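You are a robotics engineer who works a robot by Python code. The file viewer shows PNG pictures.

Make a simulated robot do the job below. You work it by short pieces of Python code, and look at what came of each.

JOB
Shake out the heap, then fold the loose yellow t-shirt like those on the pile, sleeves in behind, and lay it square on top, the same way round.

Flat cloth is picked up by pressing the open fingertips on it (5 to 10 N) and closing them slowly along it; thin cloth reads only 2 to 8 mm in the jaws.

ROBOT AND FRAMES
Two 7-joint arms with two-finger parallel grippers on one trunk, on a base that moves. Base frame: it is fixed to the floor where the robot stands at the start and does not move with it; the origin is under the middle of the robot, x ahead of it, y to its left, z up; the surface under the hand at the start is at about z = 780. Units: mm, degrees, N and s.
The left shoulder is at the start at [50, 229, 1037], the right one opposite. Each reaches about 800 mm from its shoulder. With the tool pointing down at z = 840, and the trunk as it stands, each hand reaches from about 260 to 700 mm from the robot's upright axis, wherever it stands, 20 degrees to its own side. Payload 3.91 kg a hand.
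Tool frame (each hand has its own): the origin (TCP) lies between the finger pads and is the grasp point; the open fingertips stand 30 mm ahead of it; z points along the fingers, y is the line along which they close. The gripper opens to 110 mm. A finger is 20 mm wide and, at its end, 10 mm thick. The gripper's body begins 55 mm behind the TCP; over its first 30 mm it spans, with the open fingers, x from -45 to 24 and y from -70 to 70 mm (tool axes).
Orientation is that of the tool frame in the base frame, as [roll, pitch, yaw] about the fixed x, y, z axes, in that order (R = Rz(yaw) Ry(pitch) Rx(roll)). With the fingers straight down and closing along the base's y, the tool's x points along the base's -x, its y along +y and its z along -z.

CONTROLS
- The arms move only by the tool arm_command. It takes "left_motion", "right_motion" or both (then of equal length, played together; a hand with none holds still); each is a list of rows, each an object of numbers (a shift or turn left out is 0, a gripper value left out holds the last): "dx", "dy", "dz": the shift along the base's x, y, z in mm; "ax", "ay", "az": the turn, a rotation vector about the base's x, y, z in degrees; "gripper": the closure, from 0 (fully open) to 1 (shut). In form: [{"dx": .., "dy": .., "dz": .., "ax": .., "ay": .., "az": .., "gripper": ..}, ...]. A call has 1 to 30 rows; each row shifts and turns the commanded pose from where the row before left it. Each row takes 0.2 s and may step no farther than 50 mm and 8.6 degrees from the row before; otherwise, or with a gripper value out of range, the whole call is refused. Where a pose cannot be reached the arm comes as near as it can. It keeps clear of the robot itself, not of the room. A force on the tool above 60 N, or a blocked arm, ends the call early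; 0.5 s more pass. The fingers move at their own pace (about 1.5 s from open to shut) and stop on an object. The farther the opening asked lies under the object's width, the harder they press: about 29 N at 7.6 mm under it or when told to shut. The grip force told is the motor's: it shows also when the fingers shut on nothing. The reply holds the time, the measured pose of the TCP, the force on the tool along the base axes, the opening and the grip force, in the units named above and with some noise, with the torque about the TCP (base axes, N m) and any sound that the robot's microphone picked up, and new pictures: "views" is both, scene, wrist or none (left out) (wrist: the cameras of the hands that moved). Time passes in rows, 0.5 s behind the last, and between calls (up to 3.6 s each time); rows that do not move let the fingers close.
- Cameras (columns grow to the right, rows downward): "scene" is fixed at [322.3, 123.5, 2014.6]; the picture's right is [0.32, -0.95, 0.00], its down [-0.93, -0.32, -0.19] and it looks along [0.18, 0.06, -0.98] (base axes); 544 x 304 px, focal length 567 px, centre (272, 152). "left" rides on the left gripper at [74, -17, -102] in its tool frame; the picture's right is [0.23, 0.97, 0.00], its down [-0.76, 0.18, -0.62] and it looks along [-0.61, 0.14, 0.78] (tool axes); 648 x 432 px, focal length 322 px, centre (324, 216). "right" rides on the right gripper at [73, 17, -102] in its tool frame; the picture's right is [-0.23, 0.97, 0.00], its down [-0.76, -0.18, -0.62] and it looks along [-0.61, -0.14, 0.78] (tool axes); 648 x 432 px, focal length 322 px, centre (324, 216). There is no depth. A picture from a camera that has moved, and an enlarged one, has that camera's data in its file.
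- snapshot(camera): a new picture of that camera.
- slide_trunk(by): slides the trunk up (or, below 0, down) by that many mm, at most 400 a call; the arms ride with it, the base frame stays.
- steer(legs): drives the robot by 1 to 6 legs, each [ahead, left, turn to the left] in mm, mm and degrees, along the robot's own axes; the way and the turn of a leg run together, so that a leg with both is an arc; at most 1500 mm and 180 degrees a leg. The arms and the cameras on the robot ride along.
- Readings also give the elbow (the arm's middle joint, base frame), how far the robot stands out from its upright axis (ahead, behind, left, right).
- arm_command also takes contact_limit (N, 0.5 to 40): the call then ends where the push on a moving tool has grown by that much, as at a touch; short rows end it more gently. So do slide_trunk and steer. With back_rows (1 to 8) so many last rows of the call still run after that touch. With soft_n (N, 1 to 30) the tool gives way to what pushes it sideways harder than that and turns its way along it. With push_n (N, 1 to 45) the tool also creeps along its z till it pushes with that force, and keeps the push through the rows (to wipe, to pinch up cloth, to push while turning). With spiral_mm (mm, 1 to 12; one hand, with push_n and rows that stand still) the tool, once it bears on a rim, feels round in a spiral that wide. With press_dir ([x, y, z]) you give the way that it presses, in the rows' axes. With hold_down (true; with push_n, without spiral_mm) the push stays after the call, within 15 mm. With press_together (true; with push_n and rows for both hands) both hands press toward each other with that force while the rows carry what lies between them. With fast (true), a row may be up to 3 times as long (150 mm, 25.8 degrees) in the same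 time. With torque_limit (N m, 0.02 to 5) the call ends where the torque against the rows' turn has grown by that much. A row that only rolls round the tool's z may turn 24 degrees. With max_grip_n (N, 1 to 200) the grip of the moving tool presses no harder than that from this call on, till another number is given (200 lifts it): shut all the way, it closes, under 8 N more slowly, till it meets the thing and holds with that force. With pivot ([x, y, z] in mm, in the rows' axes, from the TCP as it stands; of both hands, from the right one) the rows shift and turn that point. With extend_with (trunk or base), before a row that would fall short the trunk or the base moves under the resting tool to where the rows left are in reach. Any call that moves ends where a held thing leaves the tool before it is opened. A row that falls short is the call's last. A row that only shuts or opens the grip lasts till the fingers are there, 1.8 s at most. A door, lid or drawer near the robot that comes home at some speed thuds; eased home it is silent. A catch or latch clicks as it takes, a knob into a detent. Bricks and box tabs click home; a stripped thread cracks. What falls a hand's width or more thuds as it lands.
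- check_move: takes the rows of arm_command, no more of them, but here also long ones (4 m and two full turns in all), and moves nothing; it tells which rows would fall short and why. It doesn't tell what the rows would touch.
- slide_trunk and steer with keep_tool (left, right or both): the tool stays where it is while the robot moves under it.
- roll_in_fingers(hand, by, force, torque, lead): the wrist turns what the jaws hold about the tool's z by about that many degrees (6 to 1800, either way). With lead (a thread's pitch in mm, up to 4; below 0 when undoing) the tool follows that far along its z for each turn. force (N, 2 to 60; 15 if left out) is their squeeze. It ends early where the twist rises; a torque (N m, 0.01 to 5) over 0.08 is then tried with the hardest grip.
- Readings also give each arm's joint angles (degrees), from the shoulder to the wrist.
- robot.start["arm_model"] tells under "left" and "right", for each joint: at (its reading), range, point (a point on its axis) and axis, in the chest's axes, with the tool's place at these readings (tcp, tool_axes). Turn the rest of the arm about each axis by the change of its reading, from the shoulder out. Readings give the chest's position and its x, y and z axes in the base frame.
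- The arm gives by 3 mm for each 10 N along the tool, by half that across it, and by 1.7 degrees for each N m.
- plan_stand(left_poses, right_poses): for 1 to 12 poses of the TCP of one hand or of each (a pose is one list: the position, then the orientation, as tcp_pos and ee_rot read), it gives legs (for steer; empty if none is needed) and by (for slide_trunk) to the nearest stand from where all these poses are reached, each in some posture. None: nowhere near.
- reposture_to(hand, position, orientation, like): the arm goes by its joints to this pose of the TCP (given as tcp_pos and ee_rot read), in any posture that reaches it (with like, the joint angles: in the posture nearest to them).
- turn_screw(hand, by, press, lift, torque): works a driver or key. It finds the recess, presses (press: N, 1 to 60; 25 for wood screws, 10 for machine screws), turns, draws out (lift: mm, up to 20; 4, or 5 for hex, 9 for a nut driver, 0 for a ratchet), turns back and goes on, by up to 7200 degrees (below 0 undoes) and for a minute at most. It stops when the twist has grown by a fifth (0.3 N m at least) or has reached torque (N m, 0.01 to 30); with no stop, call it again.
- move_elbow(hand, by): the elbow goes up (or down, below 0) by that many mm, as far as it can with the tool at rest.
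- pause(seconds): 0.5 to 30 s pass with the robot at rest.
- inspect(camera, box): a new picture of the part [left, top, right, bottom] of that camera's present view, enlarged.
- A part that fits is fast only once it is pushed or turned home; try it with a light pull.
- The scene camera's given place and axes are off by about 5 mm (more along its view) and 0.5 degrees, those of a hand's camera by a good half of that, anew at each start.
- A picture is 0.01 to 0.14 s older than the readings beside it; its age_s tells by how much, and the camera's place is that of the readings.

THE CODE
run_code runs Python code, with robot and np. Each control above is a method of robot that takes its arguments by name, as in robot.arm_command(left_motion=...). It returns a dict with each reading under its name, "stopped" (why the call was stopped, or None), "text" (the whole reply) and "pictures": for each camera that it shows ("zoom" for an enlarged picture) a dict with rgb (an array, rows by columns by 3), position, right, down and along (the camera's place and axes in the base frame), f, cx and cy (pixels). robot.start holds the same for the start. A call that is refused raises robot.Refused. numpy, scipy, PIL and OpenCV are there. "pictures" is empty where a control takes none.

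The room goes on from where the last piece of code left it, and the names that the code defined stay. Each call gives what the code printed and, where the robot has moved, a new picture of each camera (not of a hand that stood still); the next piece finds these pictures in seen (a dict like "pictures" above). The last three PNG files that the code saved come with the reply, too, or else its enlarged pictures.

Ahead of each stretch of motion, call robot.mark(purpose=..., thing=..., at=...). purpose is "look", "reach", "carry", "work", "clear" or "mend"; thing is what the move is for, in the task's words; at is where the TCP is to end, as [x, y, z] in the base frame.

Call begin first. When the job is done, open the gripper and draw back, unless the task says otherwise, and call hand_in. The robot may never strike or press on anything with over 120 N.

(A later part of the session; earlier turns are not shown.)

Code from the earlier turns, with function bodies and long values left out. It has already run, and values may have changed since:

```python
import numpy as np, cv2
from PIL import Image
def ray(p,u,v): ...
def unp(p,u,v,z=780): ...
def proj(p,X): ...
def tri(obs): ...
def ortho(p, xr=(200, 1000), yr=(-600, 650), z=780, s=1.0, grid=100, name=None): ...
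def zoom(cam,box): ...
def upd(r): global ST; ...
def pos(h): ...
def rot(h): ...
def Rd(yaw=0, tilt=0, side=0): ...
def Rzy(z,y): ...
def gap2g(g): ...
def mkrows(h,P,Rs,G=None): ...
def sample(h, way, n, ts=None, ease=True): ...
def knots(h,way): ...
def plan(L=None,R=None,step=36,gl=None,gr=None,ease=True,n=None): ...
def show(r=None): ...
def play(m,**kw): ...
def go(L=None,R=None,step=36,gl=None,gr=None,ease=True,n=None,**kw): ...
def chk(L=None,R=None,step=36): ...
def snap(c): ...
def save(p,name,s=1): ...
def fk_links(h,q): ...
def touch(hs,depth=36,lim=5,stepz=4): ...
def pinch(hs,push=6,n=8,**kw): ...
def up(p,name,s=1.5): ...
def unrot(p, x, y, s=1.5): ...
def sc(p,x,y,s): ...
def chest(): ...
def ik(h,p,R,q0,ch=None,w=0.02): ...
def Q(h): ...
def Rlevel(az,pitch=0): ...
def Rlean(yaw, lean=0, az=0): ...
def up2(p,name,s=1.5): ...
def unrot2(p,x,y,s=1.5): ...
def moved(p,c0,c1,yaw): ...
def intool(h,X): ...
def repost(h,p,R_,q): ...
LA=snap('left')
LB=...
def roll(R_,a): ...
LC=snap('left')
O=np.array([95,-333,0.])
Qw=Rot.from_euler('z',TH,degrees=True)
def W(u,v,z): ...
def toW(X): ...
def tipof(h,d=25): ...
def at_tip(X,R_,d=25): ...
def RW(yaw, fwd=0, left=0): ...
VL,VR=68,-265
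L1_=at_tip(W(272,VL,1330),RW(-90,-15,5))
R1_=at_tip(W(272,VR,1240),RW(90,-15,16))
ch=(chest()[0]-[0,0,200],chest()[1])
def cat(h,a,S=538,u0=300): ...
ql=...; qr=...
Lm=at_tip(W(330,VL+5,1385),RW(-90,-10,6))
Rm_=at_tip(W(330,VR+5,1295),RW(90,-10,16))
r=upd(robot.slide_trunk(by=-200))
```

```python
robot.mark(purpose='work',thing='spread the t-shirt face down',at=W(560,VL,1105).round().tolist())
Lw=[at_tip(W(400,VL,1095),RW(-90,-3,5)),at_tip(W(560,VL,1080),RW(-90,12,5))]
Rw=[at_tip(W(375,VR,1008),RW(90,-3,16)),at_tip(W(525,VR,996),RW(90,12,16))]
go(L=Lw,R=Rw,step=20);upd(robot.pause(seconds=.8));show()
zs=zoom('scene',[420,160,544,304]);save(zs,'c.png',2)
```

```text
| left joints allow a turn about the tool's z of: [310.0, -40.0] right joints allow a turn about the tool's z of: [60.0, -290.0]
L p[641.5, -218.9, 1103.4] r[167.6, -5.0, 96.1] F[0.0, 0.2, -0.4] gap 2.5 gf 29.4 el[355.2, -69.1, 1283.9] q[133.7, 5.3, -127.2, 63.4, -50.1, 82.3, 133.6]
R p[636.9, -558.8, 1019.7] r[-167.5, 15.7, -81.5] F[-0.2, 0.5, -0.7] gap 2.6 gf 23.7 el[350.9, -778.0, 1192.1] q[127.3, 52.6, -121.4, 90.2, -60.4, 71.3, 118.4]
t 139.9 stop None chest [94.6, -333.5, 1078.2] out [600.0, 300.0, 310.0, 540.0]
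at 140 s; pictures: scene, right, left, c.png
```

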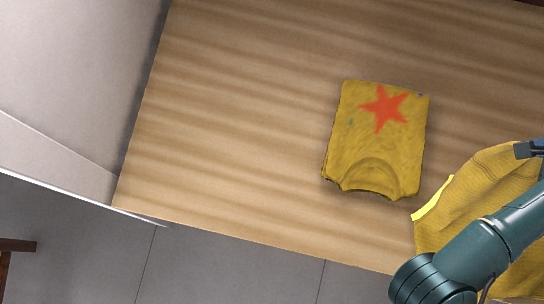

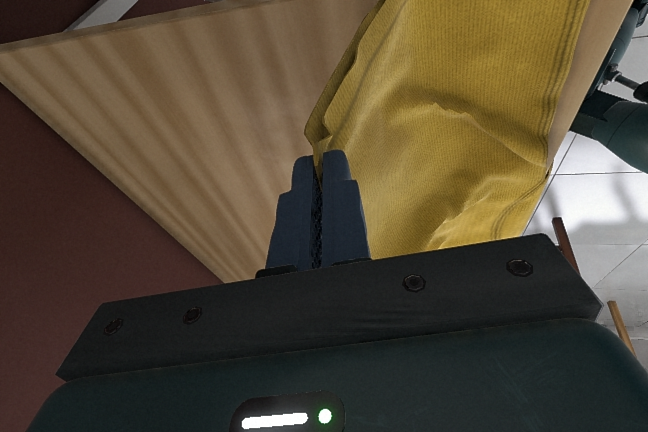

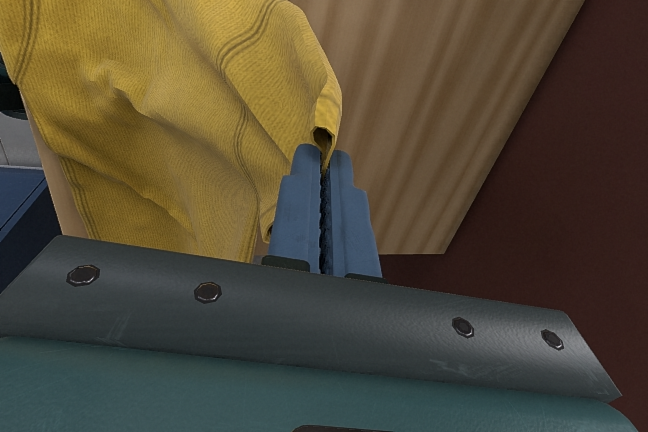

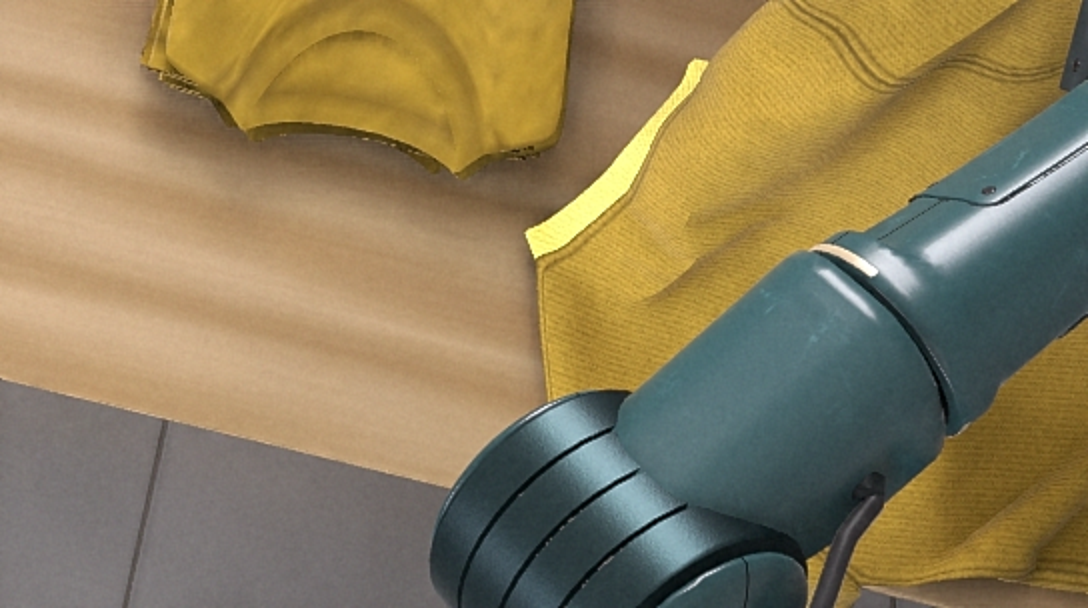

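```python
def orthoW(p,ur=(230,850),vr=(-360,260),z=782,s=1.4,grid=50,name=None):
    H=int((ur[1]-ur[0])*s);Wd=int((vr[1]-vr[0])*s)
    us=ur[1]-(np.arange(H)+.5)/s; vs=vr[1]-(np.arange(Wd)+.5)/s
    U,V=np.meshgrid(us,vs,indexing='ij')
    P=(O+Qw.apply(np.stack([U.ravel(),V.ravel(),np.full(U.size,z)],1))).reshape(H,Wd,3)
    uv=proj(p,P).astype(np.float32);w=(P-np.array(p['position']))@np.array(p['along']);uv[w<1]=-100
    im=cv2.remap(np.ascontiguousarray(p['rgb']),uv[...,0]-.5,uv[...,1]-.5,cv2.INTER_CUBIC)
    if grid:
        ov=im.copy();ug=range(int(np.ceil(ur[0]/grid))*grid,ur[1]+1,grid);vg=range(int(np.ceil(vr[0]/grid))*grid,vr[1]+1,grid)
        for x in ug: r=int((ur[1]-x)*s);cv2.line(ov,(0,r),(Wd,r),(255,255,255),1)
        for y in vg: c=int((vr[1]-y)*s);cv2.line(ov,(c,0),(c,H),(255,255,255),1)
        im=cv2.addWeighted(ov,.22,im,.78,0)
        for x in ug: cv2.putText(im,str(x),(2,int((ur[1]-x)*s)-2),0,.42,(0,255,255),1)
        for y in vg: cv2.putText(im,str(y),(int((vr[1]-y)*s)+2,12),0,.42,(0,255,255),1)
    if name: Image.fromarray(im).save(name)
    return im
def look3(**kw):
    global PS,PL,PR
    PS=zoom('scene',[330,60,544,304]);PL=snap('left');PR=snap('right')
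    orthoW(PS,name='a.png',**kw);orthoW(PL,name='b.png',**kw);orthoW(PR,name='c.png',**kw)
look3()
```

```text
at 140 s; pictures: a.png, b.png, c.png
```

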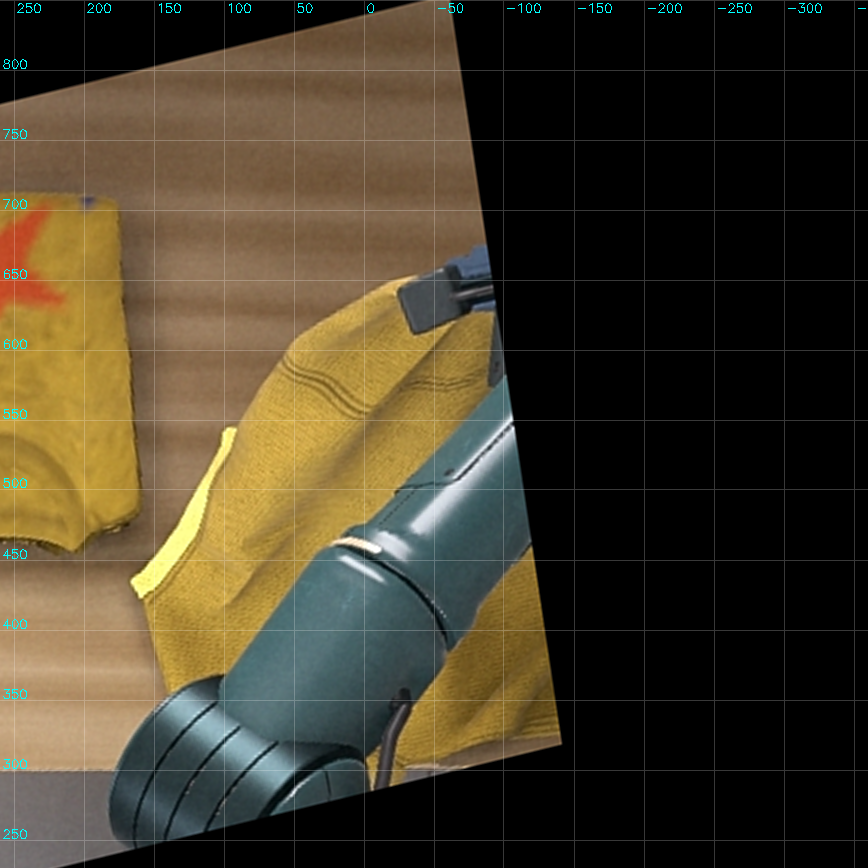

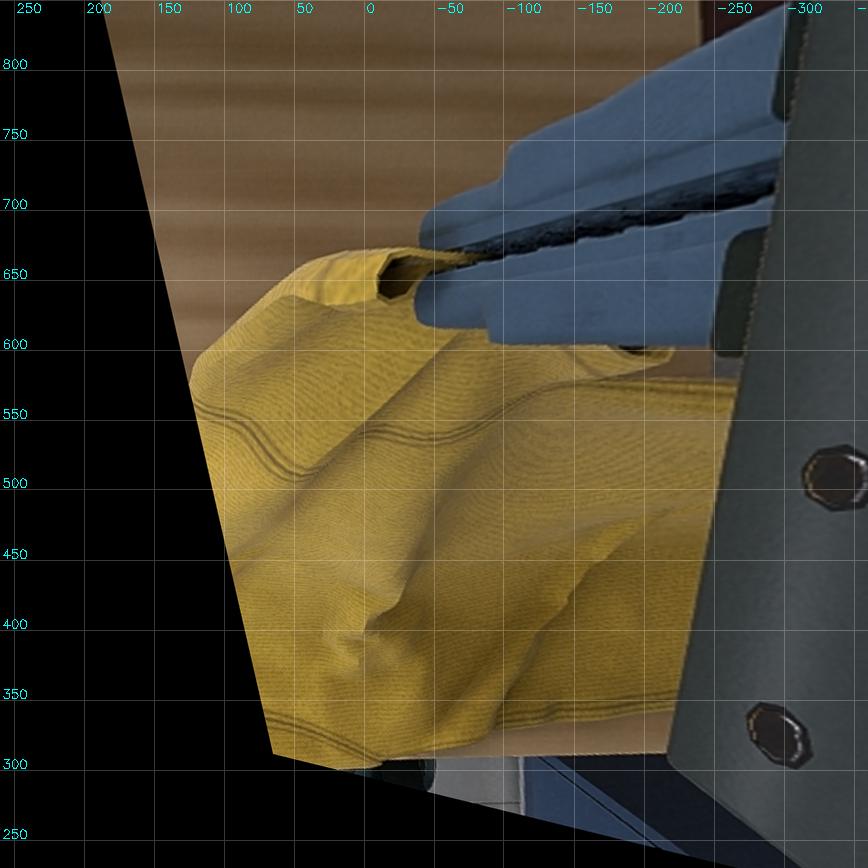

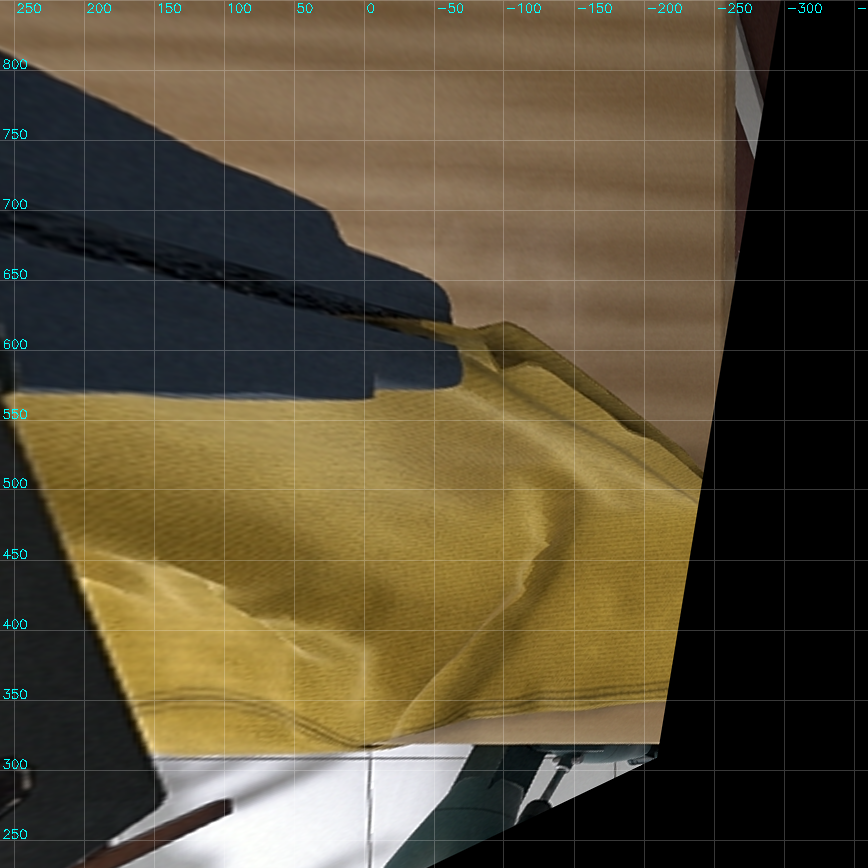

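```python
robot.mark(purpose='work',thing='spread the t-shirt face down',at=W(650,60,1090).round().tolist())
Lw=[at_tip(W(664,VL-6,1068),RW(-90,28,3))]
Rw=[at_tip(W(615,VR-12,990),RW(90,24,16))]
print(ik('left',*Lw[0],Q('left')))
go(L=Lw,R=Rw,step=15);upd(robot.pause(seconds=.8));show()
look3()
```

```text
(array([ 125.,   -0., -131.,   49.,  -58.,   68.,  130.]), 0.0, array([ 385.,  -94., 1247.]))
| left joints allow a turn about the tool's z of: [300.0, -40.0] right joints allow a turn about the tool's z of: [70.0, -280.0]
L p[739.3, -215.4, 1090.3] r[152.2, -2.5, 96.3] F[-0.2, 0.3, -0.2] gap 2.5 gf 29.1 el[389.2, -89.0, 1240.9] q[124.0, 1.1, -126.4, 48.5, -61.9, 70.2, 130.2]
R p[722.2, -562.9, 1011.6] r[-155.1, 14.5, -78.4] F[-0.5, 0.6, -0.6] gap 2.6 gf 23.7 el[382.1, -753.0, 1180.0] q[119.6, 46.8, -119.1, 76.9, -63.7, 60.3, 109.8]
t 142.9 stop None chest [94.7, -333.6, 1077.7] out [680.0, 300.0, 300.0, 510.0]
at 143 s; pictures: scene, right, left, a.png, b.png, c.png
```

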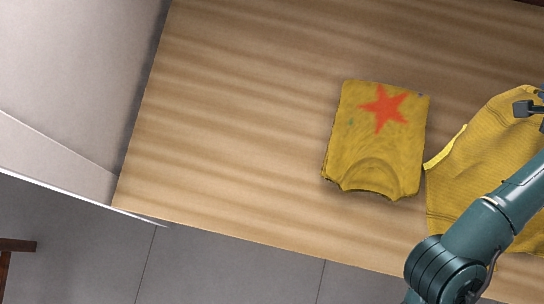

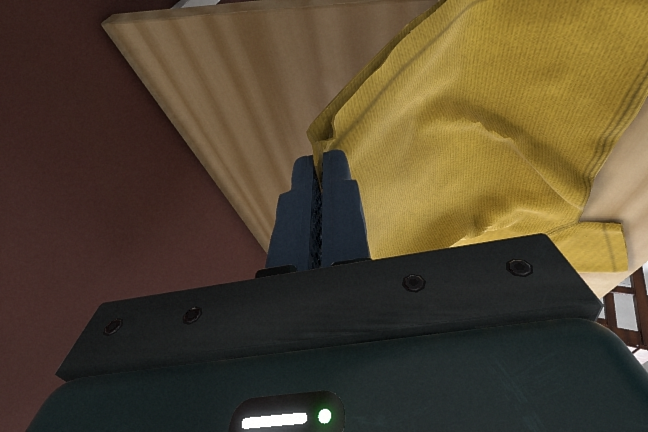

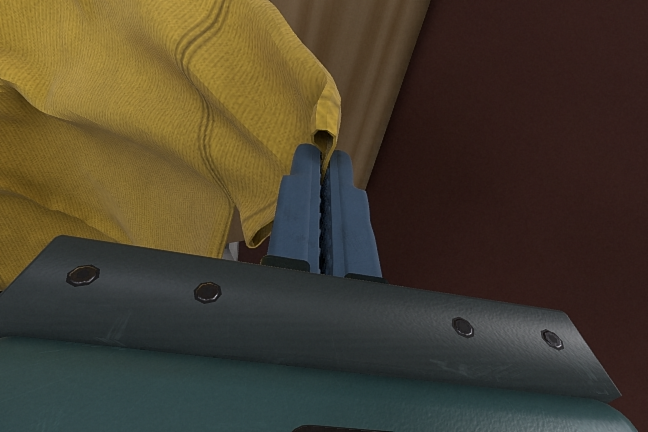

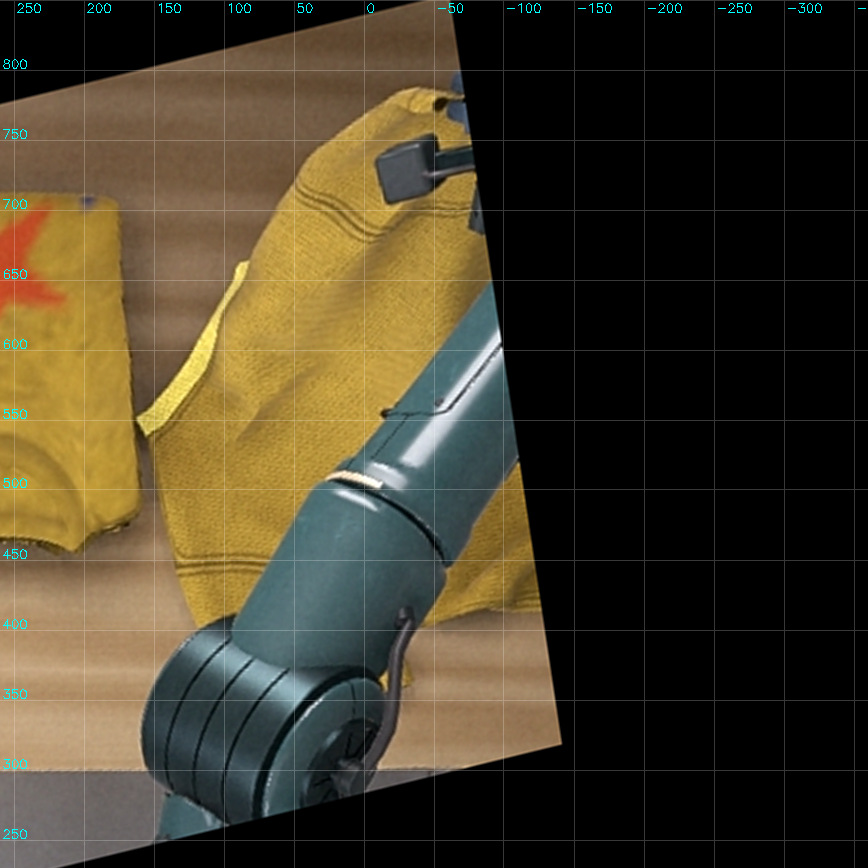

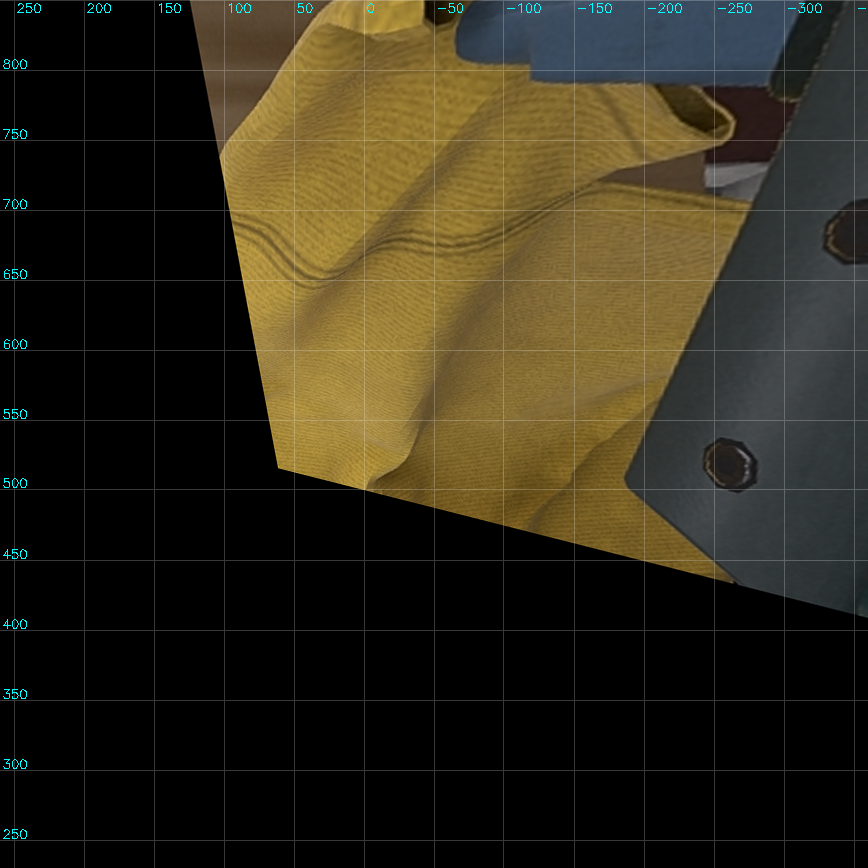

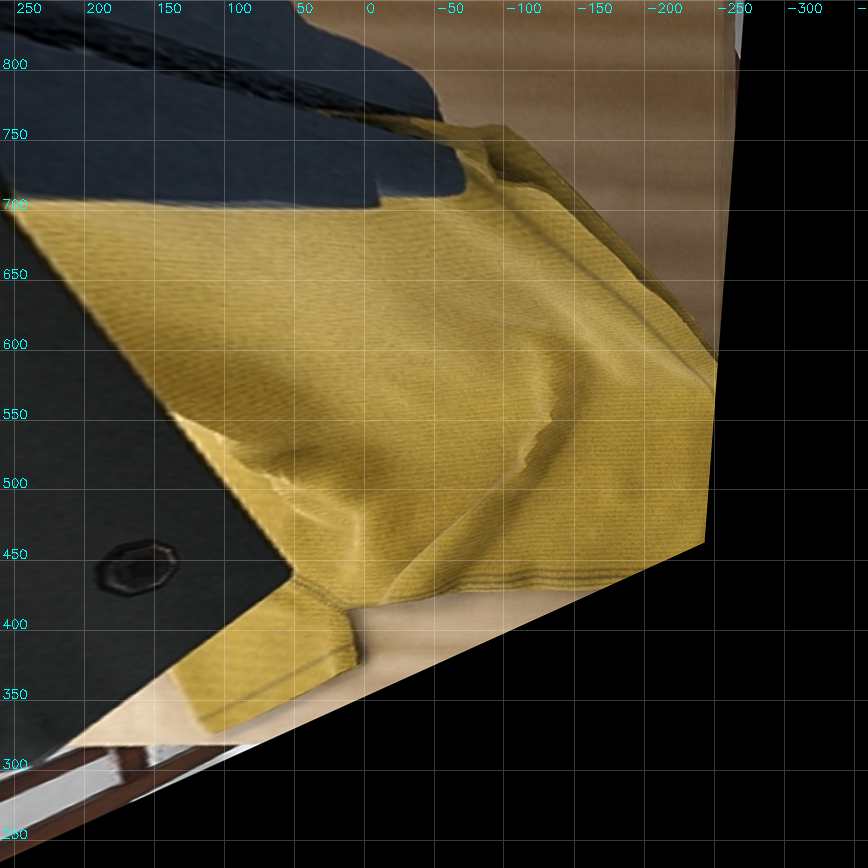

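```python
robot.mark(purpose='work',thing='spread the t-shirt face down',at=W(750,60,945).round().tolist())
Lw=[at_tip(W(722,VL-6,1005),RW(-90,37,0)),at_tip(W(770,VL-6,935),RW(-90,48,0))]
Rw=[at_tip(W(672,VR-12,925),RW(90,28,14)),at_tip(W(718,VR-12,845),RW(90,36,12))]
print(ik('left',*Lw[1],Q('left')),ik('right',*Rw[1],Q('right')))
r=chk(L=Lw,R=Rw)
if 'every row is in reach' in r['text']:
    go(L=Lw,R=Rw,step=16);upd(robot.pause(seconds=.8));show()
    look3(ur=(280,900))
```

```text
(array([ 106.,   -3., -138.,   42.,  -80.,   37.,  144.]), 0.0, array([ 427., -105., 1148.])) (array([  97.,   34., -119.,   57.,  -68.,   35.,  102.]), 0.0, array([ 442., -695., 1099.]))
every row is in reach
| left joints allow a turn about the tool's z of: [310.0, -30.0] right joints allow a turn about the tool's z of: [80.0, -270.0]
L p[838.6, -206.2, 951.7] r[132.0, -0.2, 95.1] F[-0.1, 0.0, -0.5] gap 2.5 gf 28.8 el[429.9, -93.8, 1133.0] q[102.7, -0.5, -126.8, 41.1, -91.6, 41.2, 144.5]
R p[820.6, -552.6, 865.1] r[-143.5, 9.6, -77.9] F[-0.1, 0.3, -0.2] gap 2.6 gf 23.9 el[442.2, -695.1, 1098.1] q[96.7, 34.5, -118.6, 56.5, -68.7, 35.3, 102.3]
t 146.5 stop None chest [94.5, -333.7, 1076.9] out [780.0, 300.0, 300.0, 460.0]
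at 147 s; pictures: scene, right, left, a.png, b.png, c.png
```

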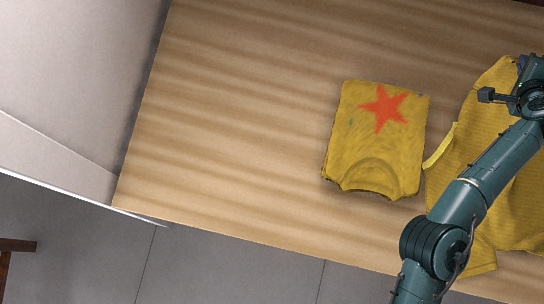

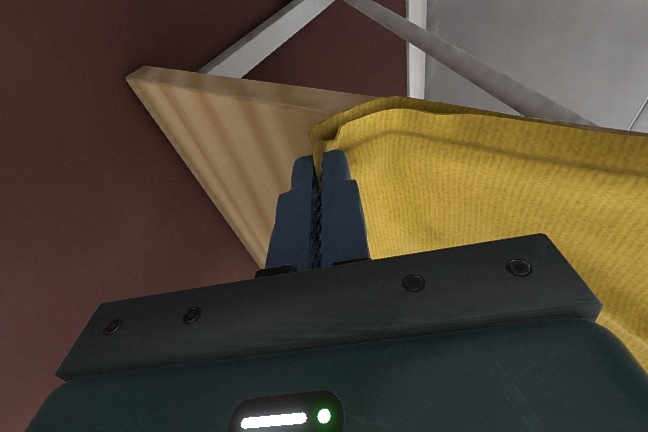

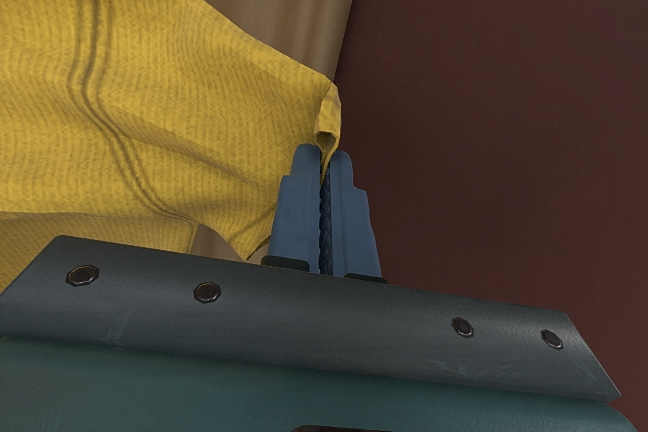

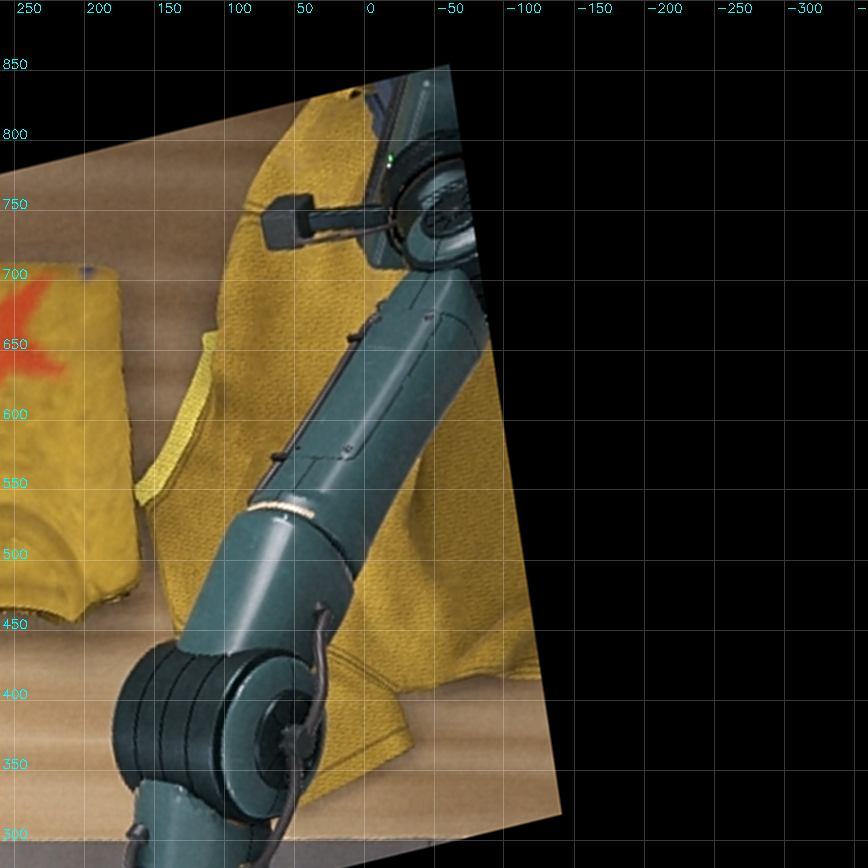

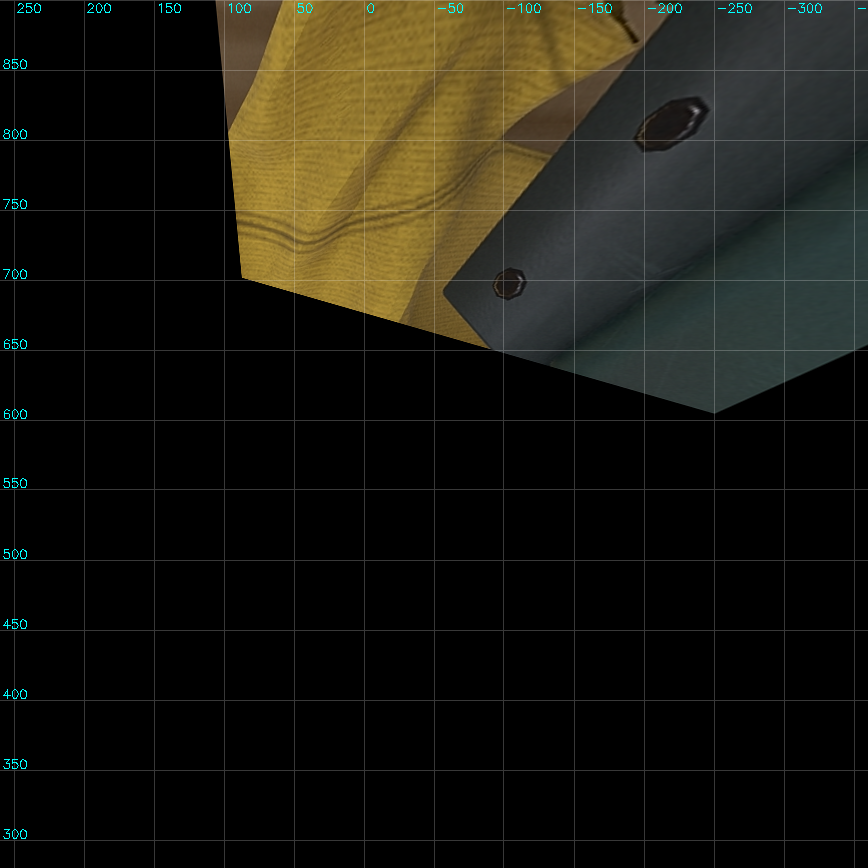

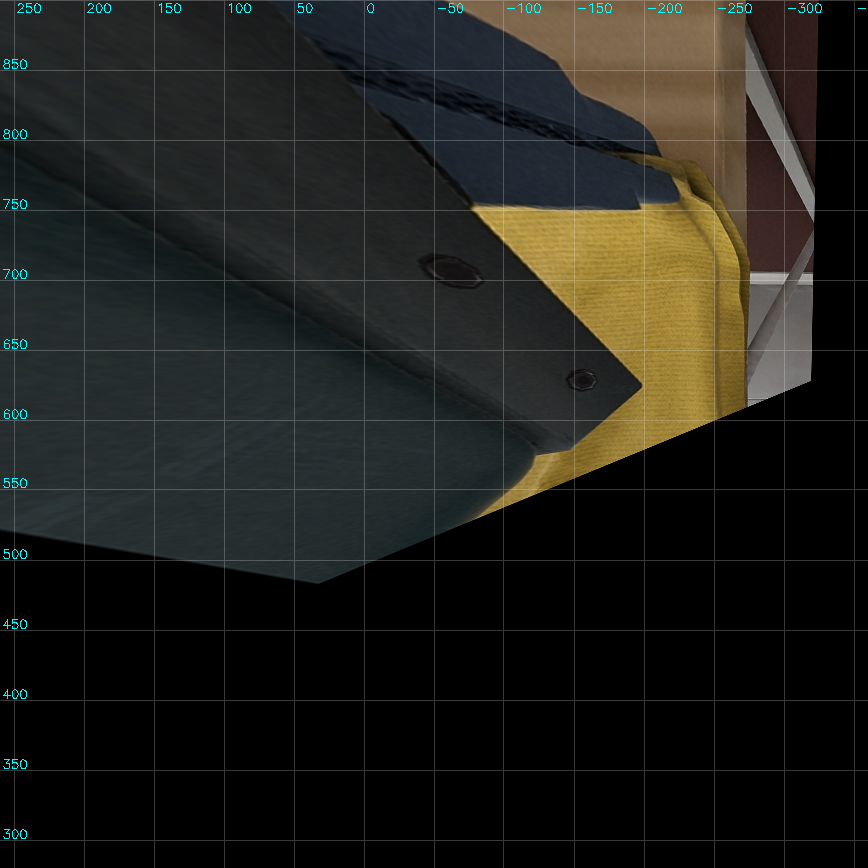

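```python
robot.mark(purpose='work',thing='smooth the t-shirt',at=W(715,100,1000).round().tolist())
Lw=[at_tip(W(728,VL+30,980),RW(-90,36,-5))]
Rw=[at_tip(W(684,VR-12,903),RW(90,28,14))]
go(L=Lw,R=Rw,step=14);upd(robot.pause(seconds=.8));show()
look3(ur=(280,900))
```

```text
| left joints allow a turn about the tool's z of: [300.0, -40.0] right joints allow a turn about the tool's z of: [80.0, -270.0]
L p[796.5, -171.5, 1000.1] r[144.0, 4.1, 92.0] F[-0.2, -0.7, -0.7] gap 2.5 gf 29.0 el[414.1, -35.1, 1171.0] q[109.3, 10.8, -117.7, 50.7, -78.7, 52.7, 129.2]
R p[789.2, -556.4, 924.2] r[-151.0, 12.4, -78.7] F[-0.6, 0.9, -0.3] gap 2.6 gf 23.7 el[426.9, -712.1, 1136.0] q[105.3, 37.9, -118.8, 61.6, -63.8, 48.4, 102.8]
t 149.1 stop None chest [94.6, -333.5, 1077.7] out [740.0, 300.0, 340.0, 480.0]
at 149 s; pictures: scene, right, left, a.png, b.png, c.png
```

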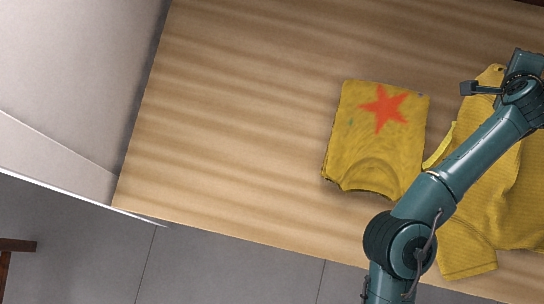

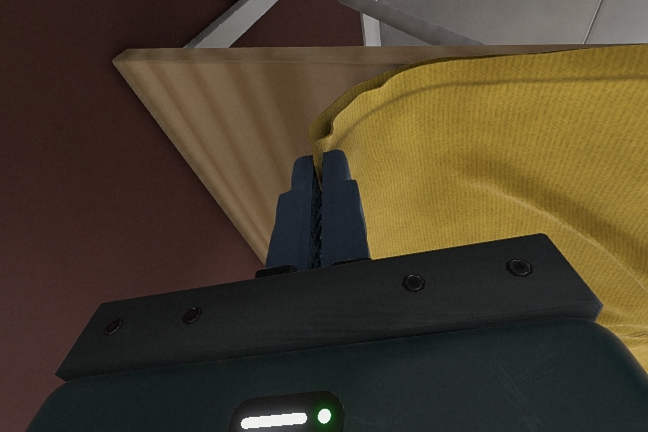

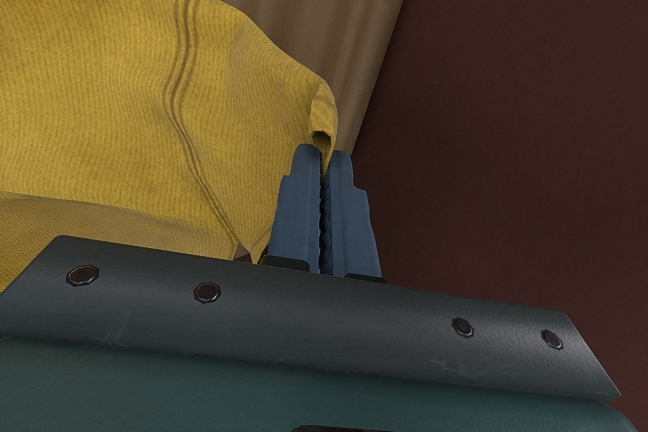

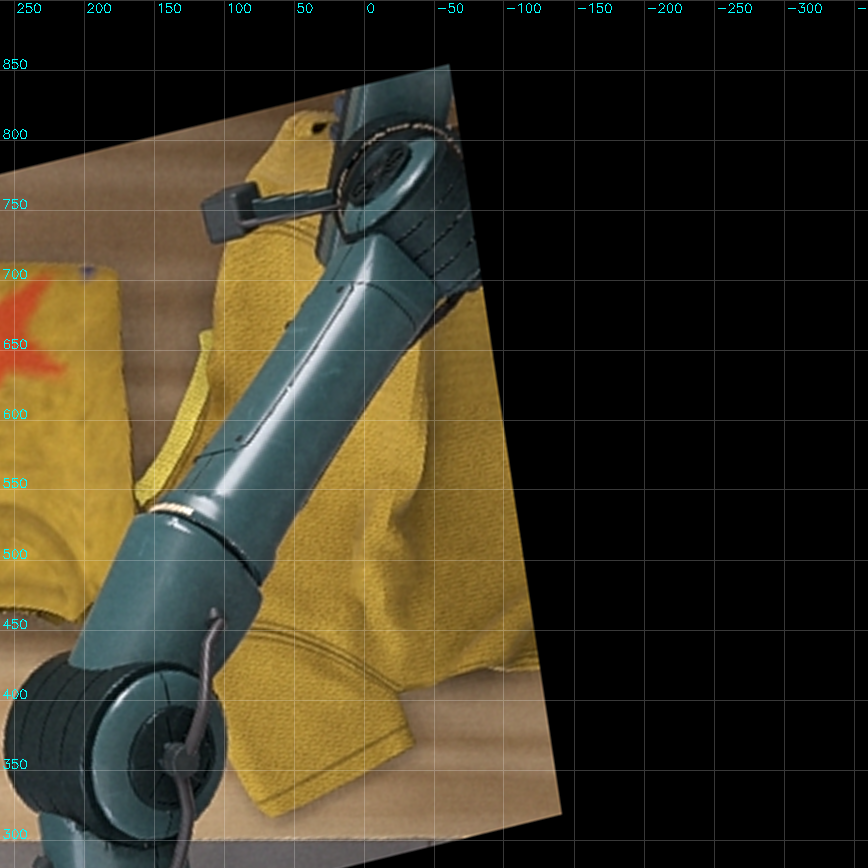

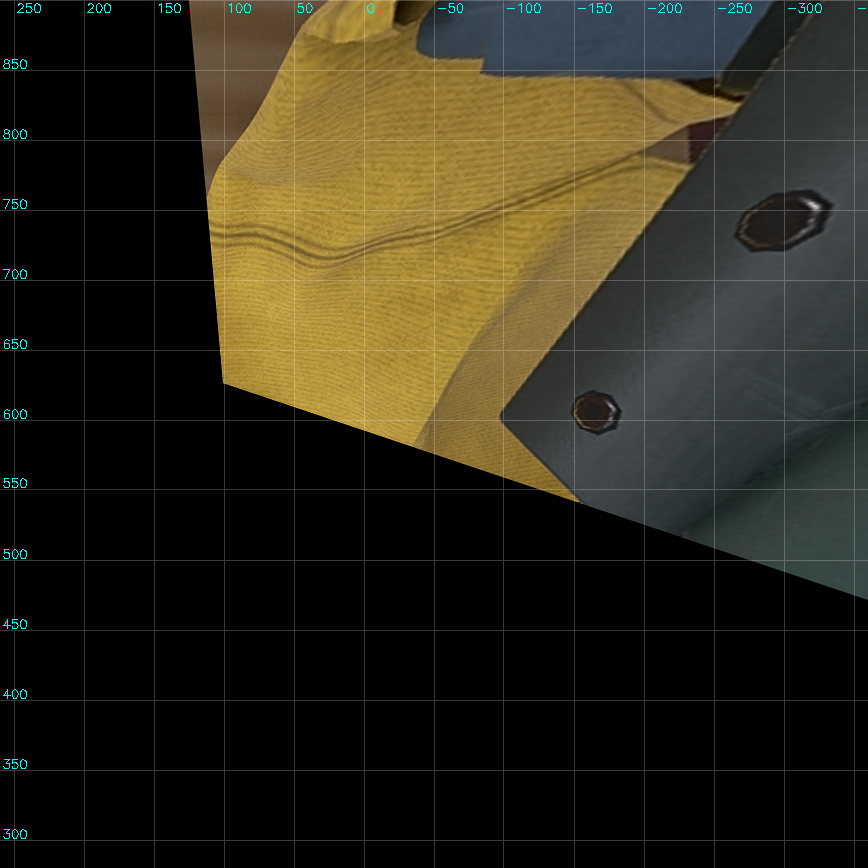

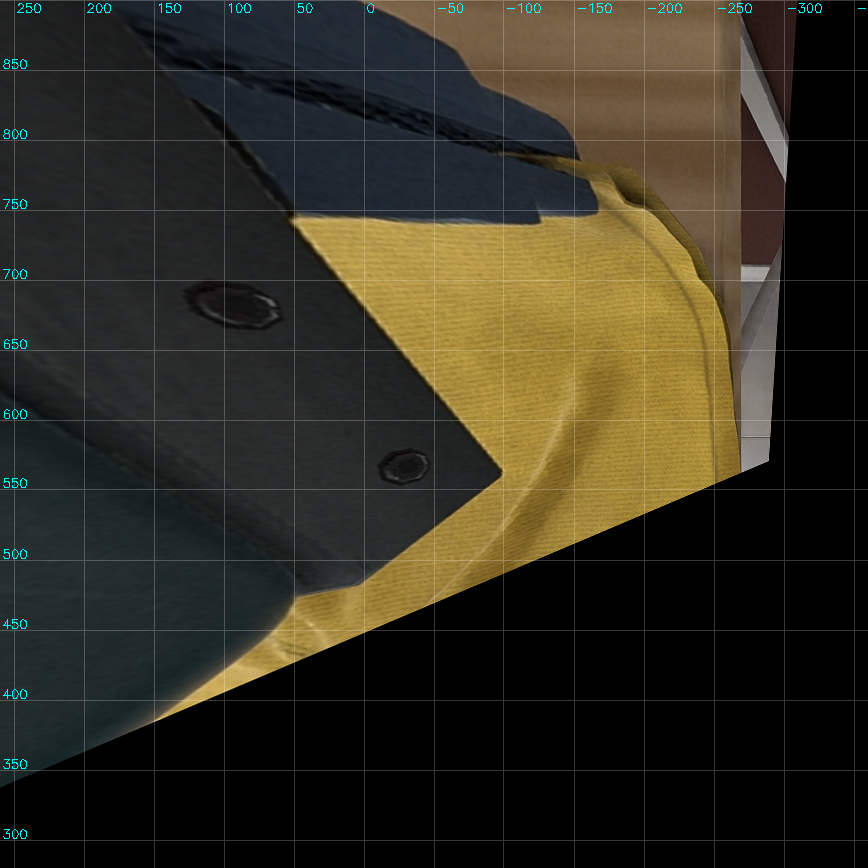

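```python
T=781
robot.mark(purpose='work',thing='fold the far side and sleeve in',at=W(555,30,825).round().tolist())
Lp=[(768,55,120,48),(705,40,128,42),(635,32,102,38),(590,28,56,38),(572,28,26,38)]
Rp=[(730,-277,45,36),(694,-277,60,36),(662,-277,52,36),(640,-277,36,38),(629,-277,26,38)]
Lw=[at_tip(W(u,v,T+h),RW(-90,f,3)) for u,v,h,f in Lp]
Rw=[at_tip(W(u,v,T+h),RW(90,f,12)) for u,v,h,f in Rp]
q=Q('left')
for w in Lw:
    q,e,el=ik('left',*w,q);print(q,e,el)
r=chk(L=Lw,R=Rw,step=18)
if 'every row is in reach' in r['text']:
    go(L=Lw,R=Rw,step=16);upd(robot.pause(seconds=.8));show()
    look3(ur=(280,800))
```

```text
[  99.   -4. -129.   38.  -96.   42.  149.] 0.0 [ 433. -110. 1113.]
[ 108.    1. -129.   60.  -96.   48.  160.] 0.0 [ 423.  -85. 1163.]
[ 107.    8. -121.   78. -107.   57.  171.] 0.0 [ 420.  -48. 1160.]
[  85.   16.  -96.   88. -133.   76.  171.] 0.0 [ 420.   -8. 1049.]
[  77.   17.  -92.   91. -141.   80.  171.] 0.0 [ 412.   -4. 1008.]
every row is in reach
| left joints allow a turn about the tool's z of: [360.0, -20.0] right joints allow a turn about the tool's z of: [40.0, -310.0]
L p[647.5, -258.0, 826.8] r[141.9, -2.6, 96.9] F[0.1, 0.2, -0.1] gap 2.5 gf 28.6 el[413.1, -4.9, 1015.2] q[78.4, 16.9, -93.5, 91.2, -139.7, 79.0, 172.5]
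R p[731.7, -560.9, 826.2] r[-141.7, 9.3, -77.4] F[0.1, 0.0, -0.4] gap 2.6 gf 23.1 el[397.0, -762.0, 1102.1] q[99.6, 49.2, -123.9, 86.3, -100.8, 27.1, 133.3]
t 154.7 stop None chest [94.5, -333.6, 1076.7] out [640.0, 300.0, 350.0, 520.0]
at 155 s; pictures: scene, right, left, a.png, b.png, c.png
```

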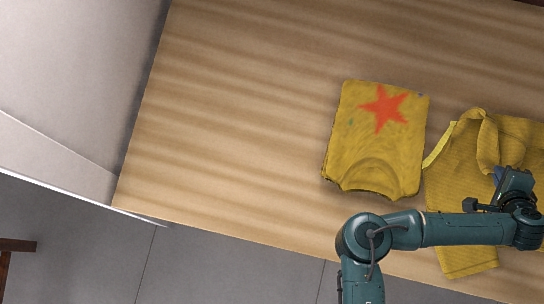

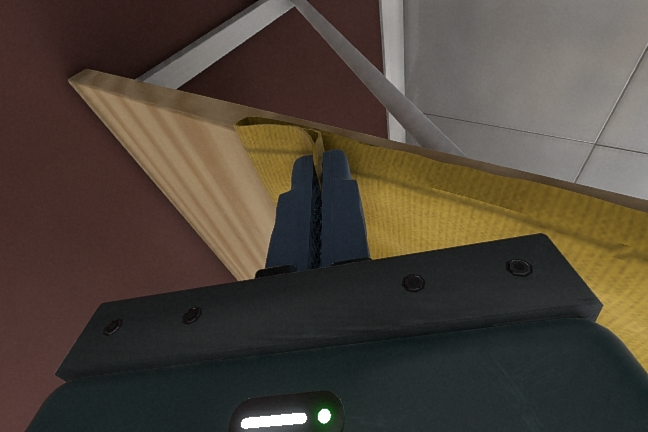

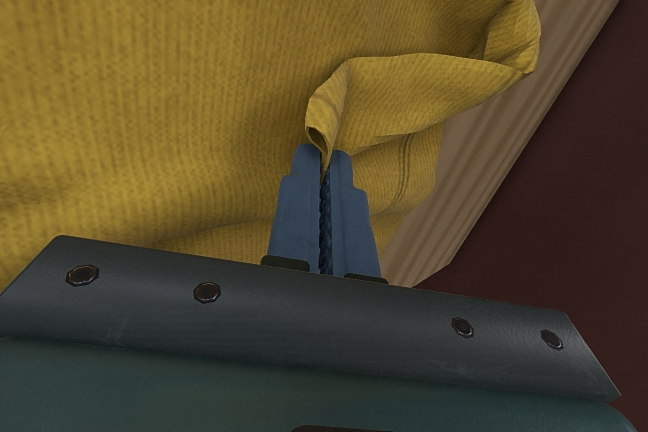

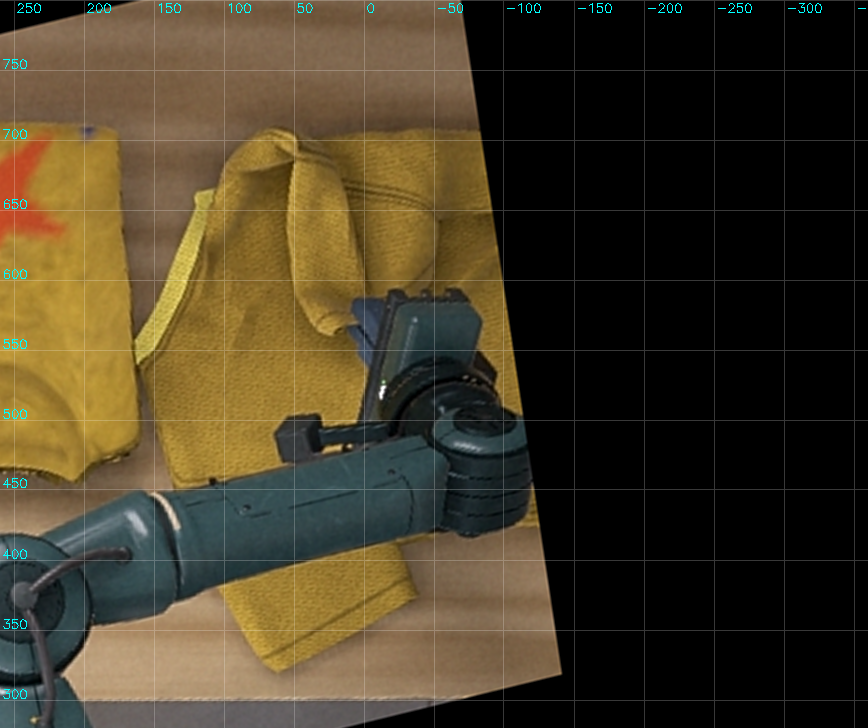

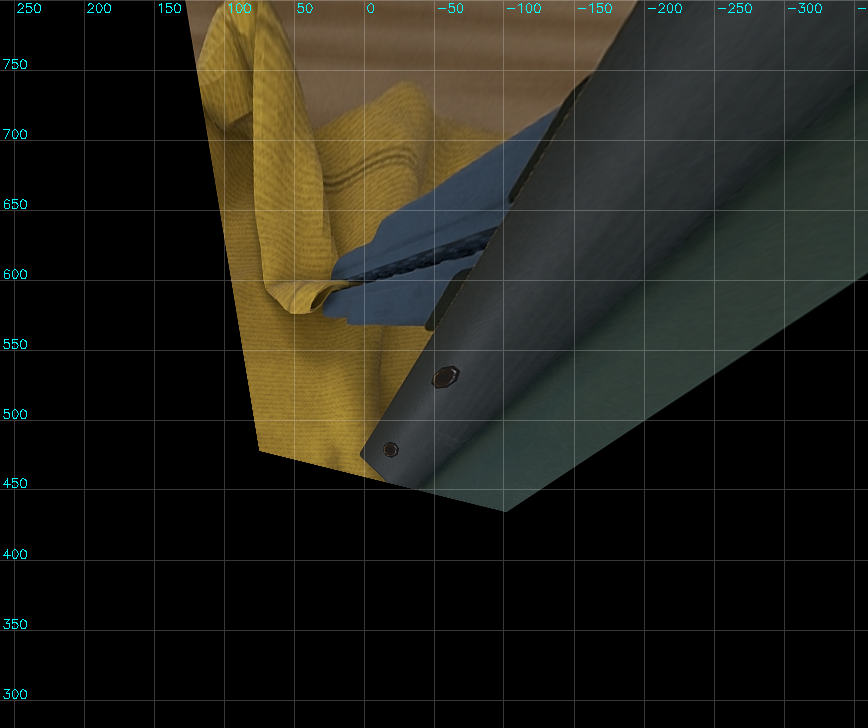

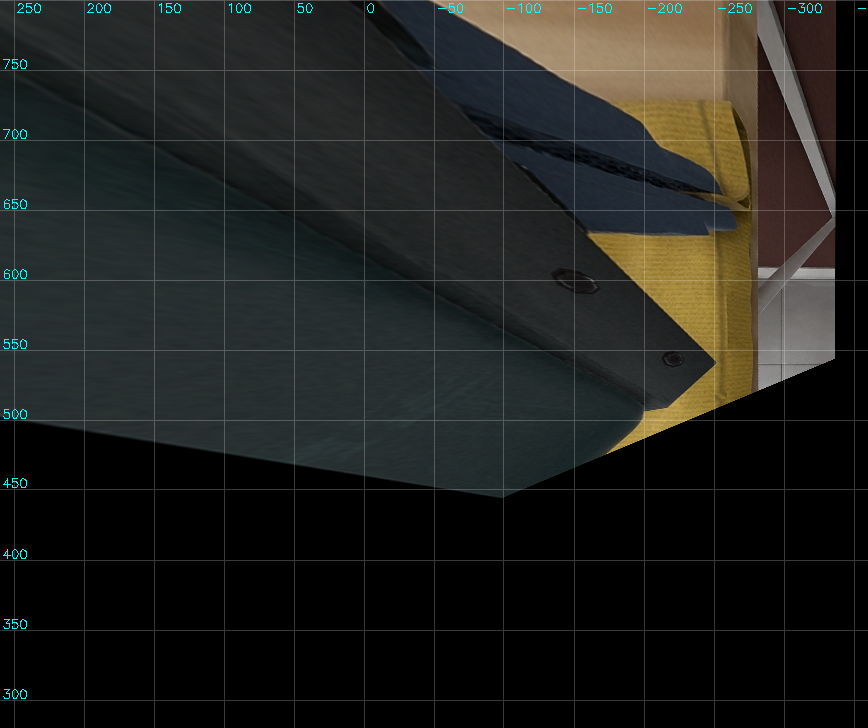

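```python
zs=zoom('scene',[415,95,544,215]);save(zs,'a.png',2)
zl=zoom('left',[280,0,560,250]);save(zl,'b.png',1.5)
zr=zoom('right',[210,90,420,250]);save(zr,'c.png',1.5)
```

```text
at 157 s; pictures: a.png, b.png, c.png
```

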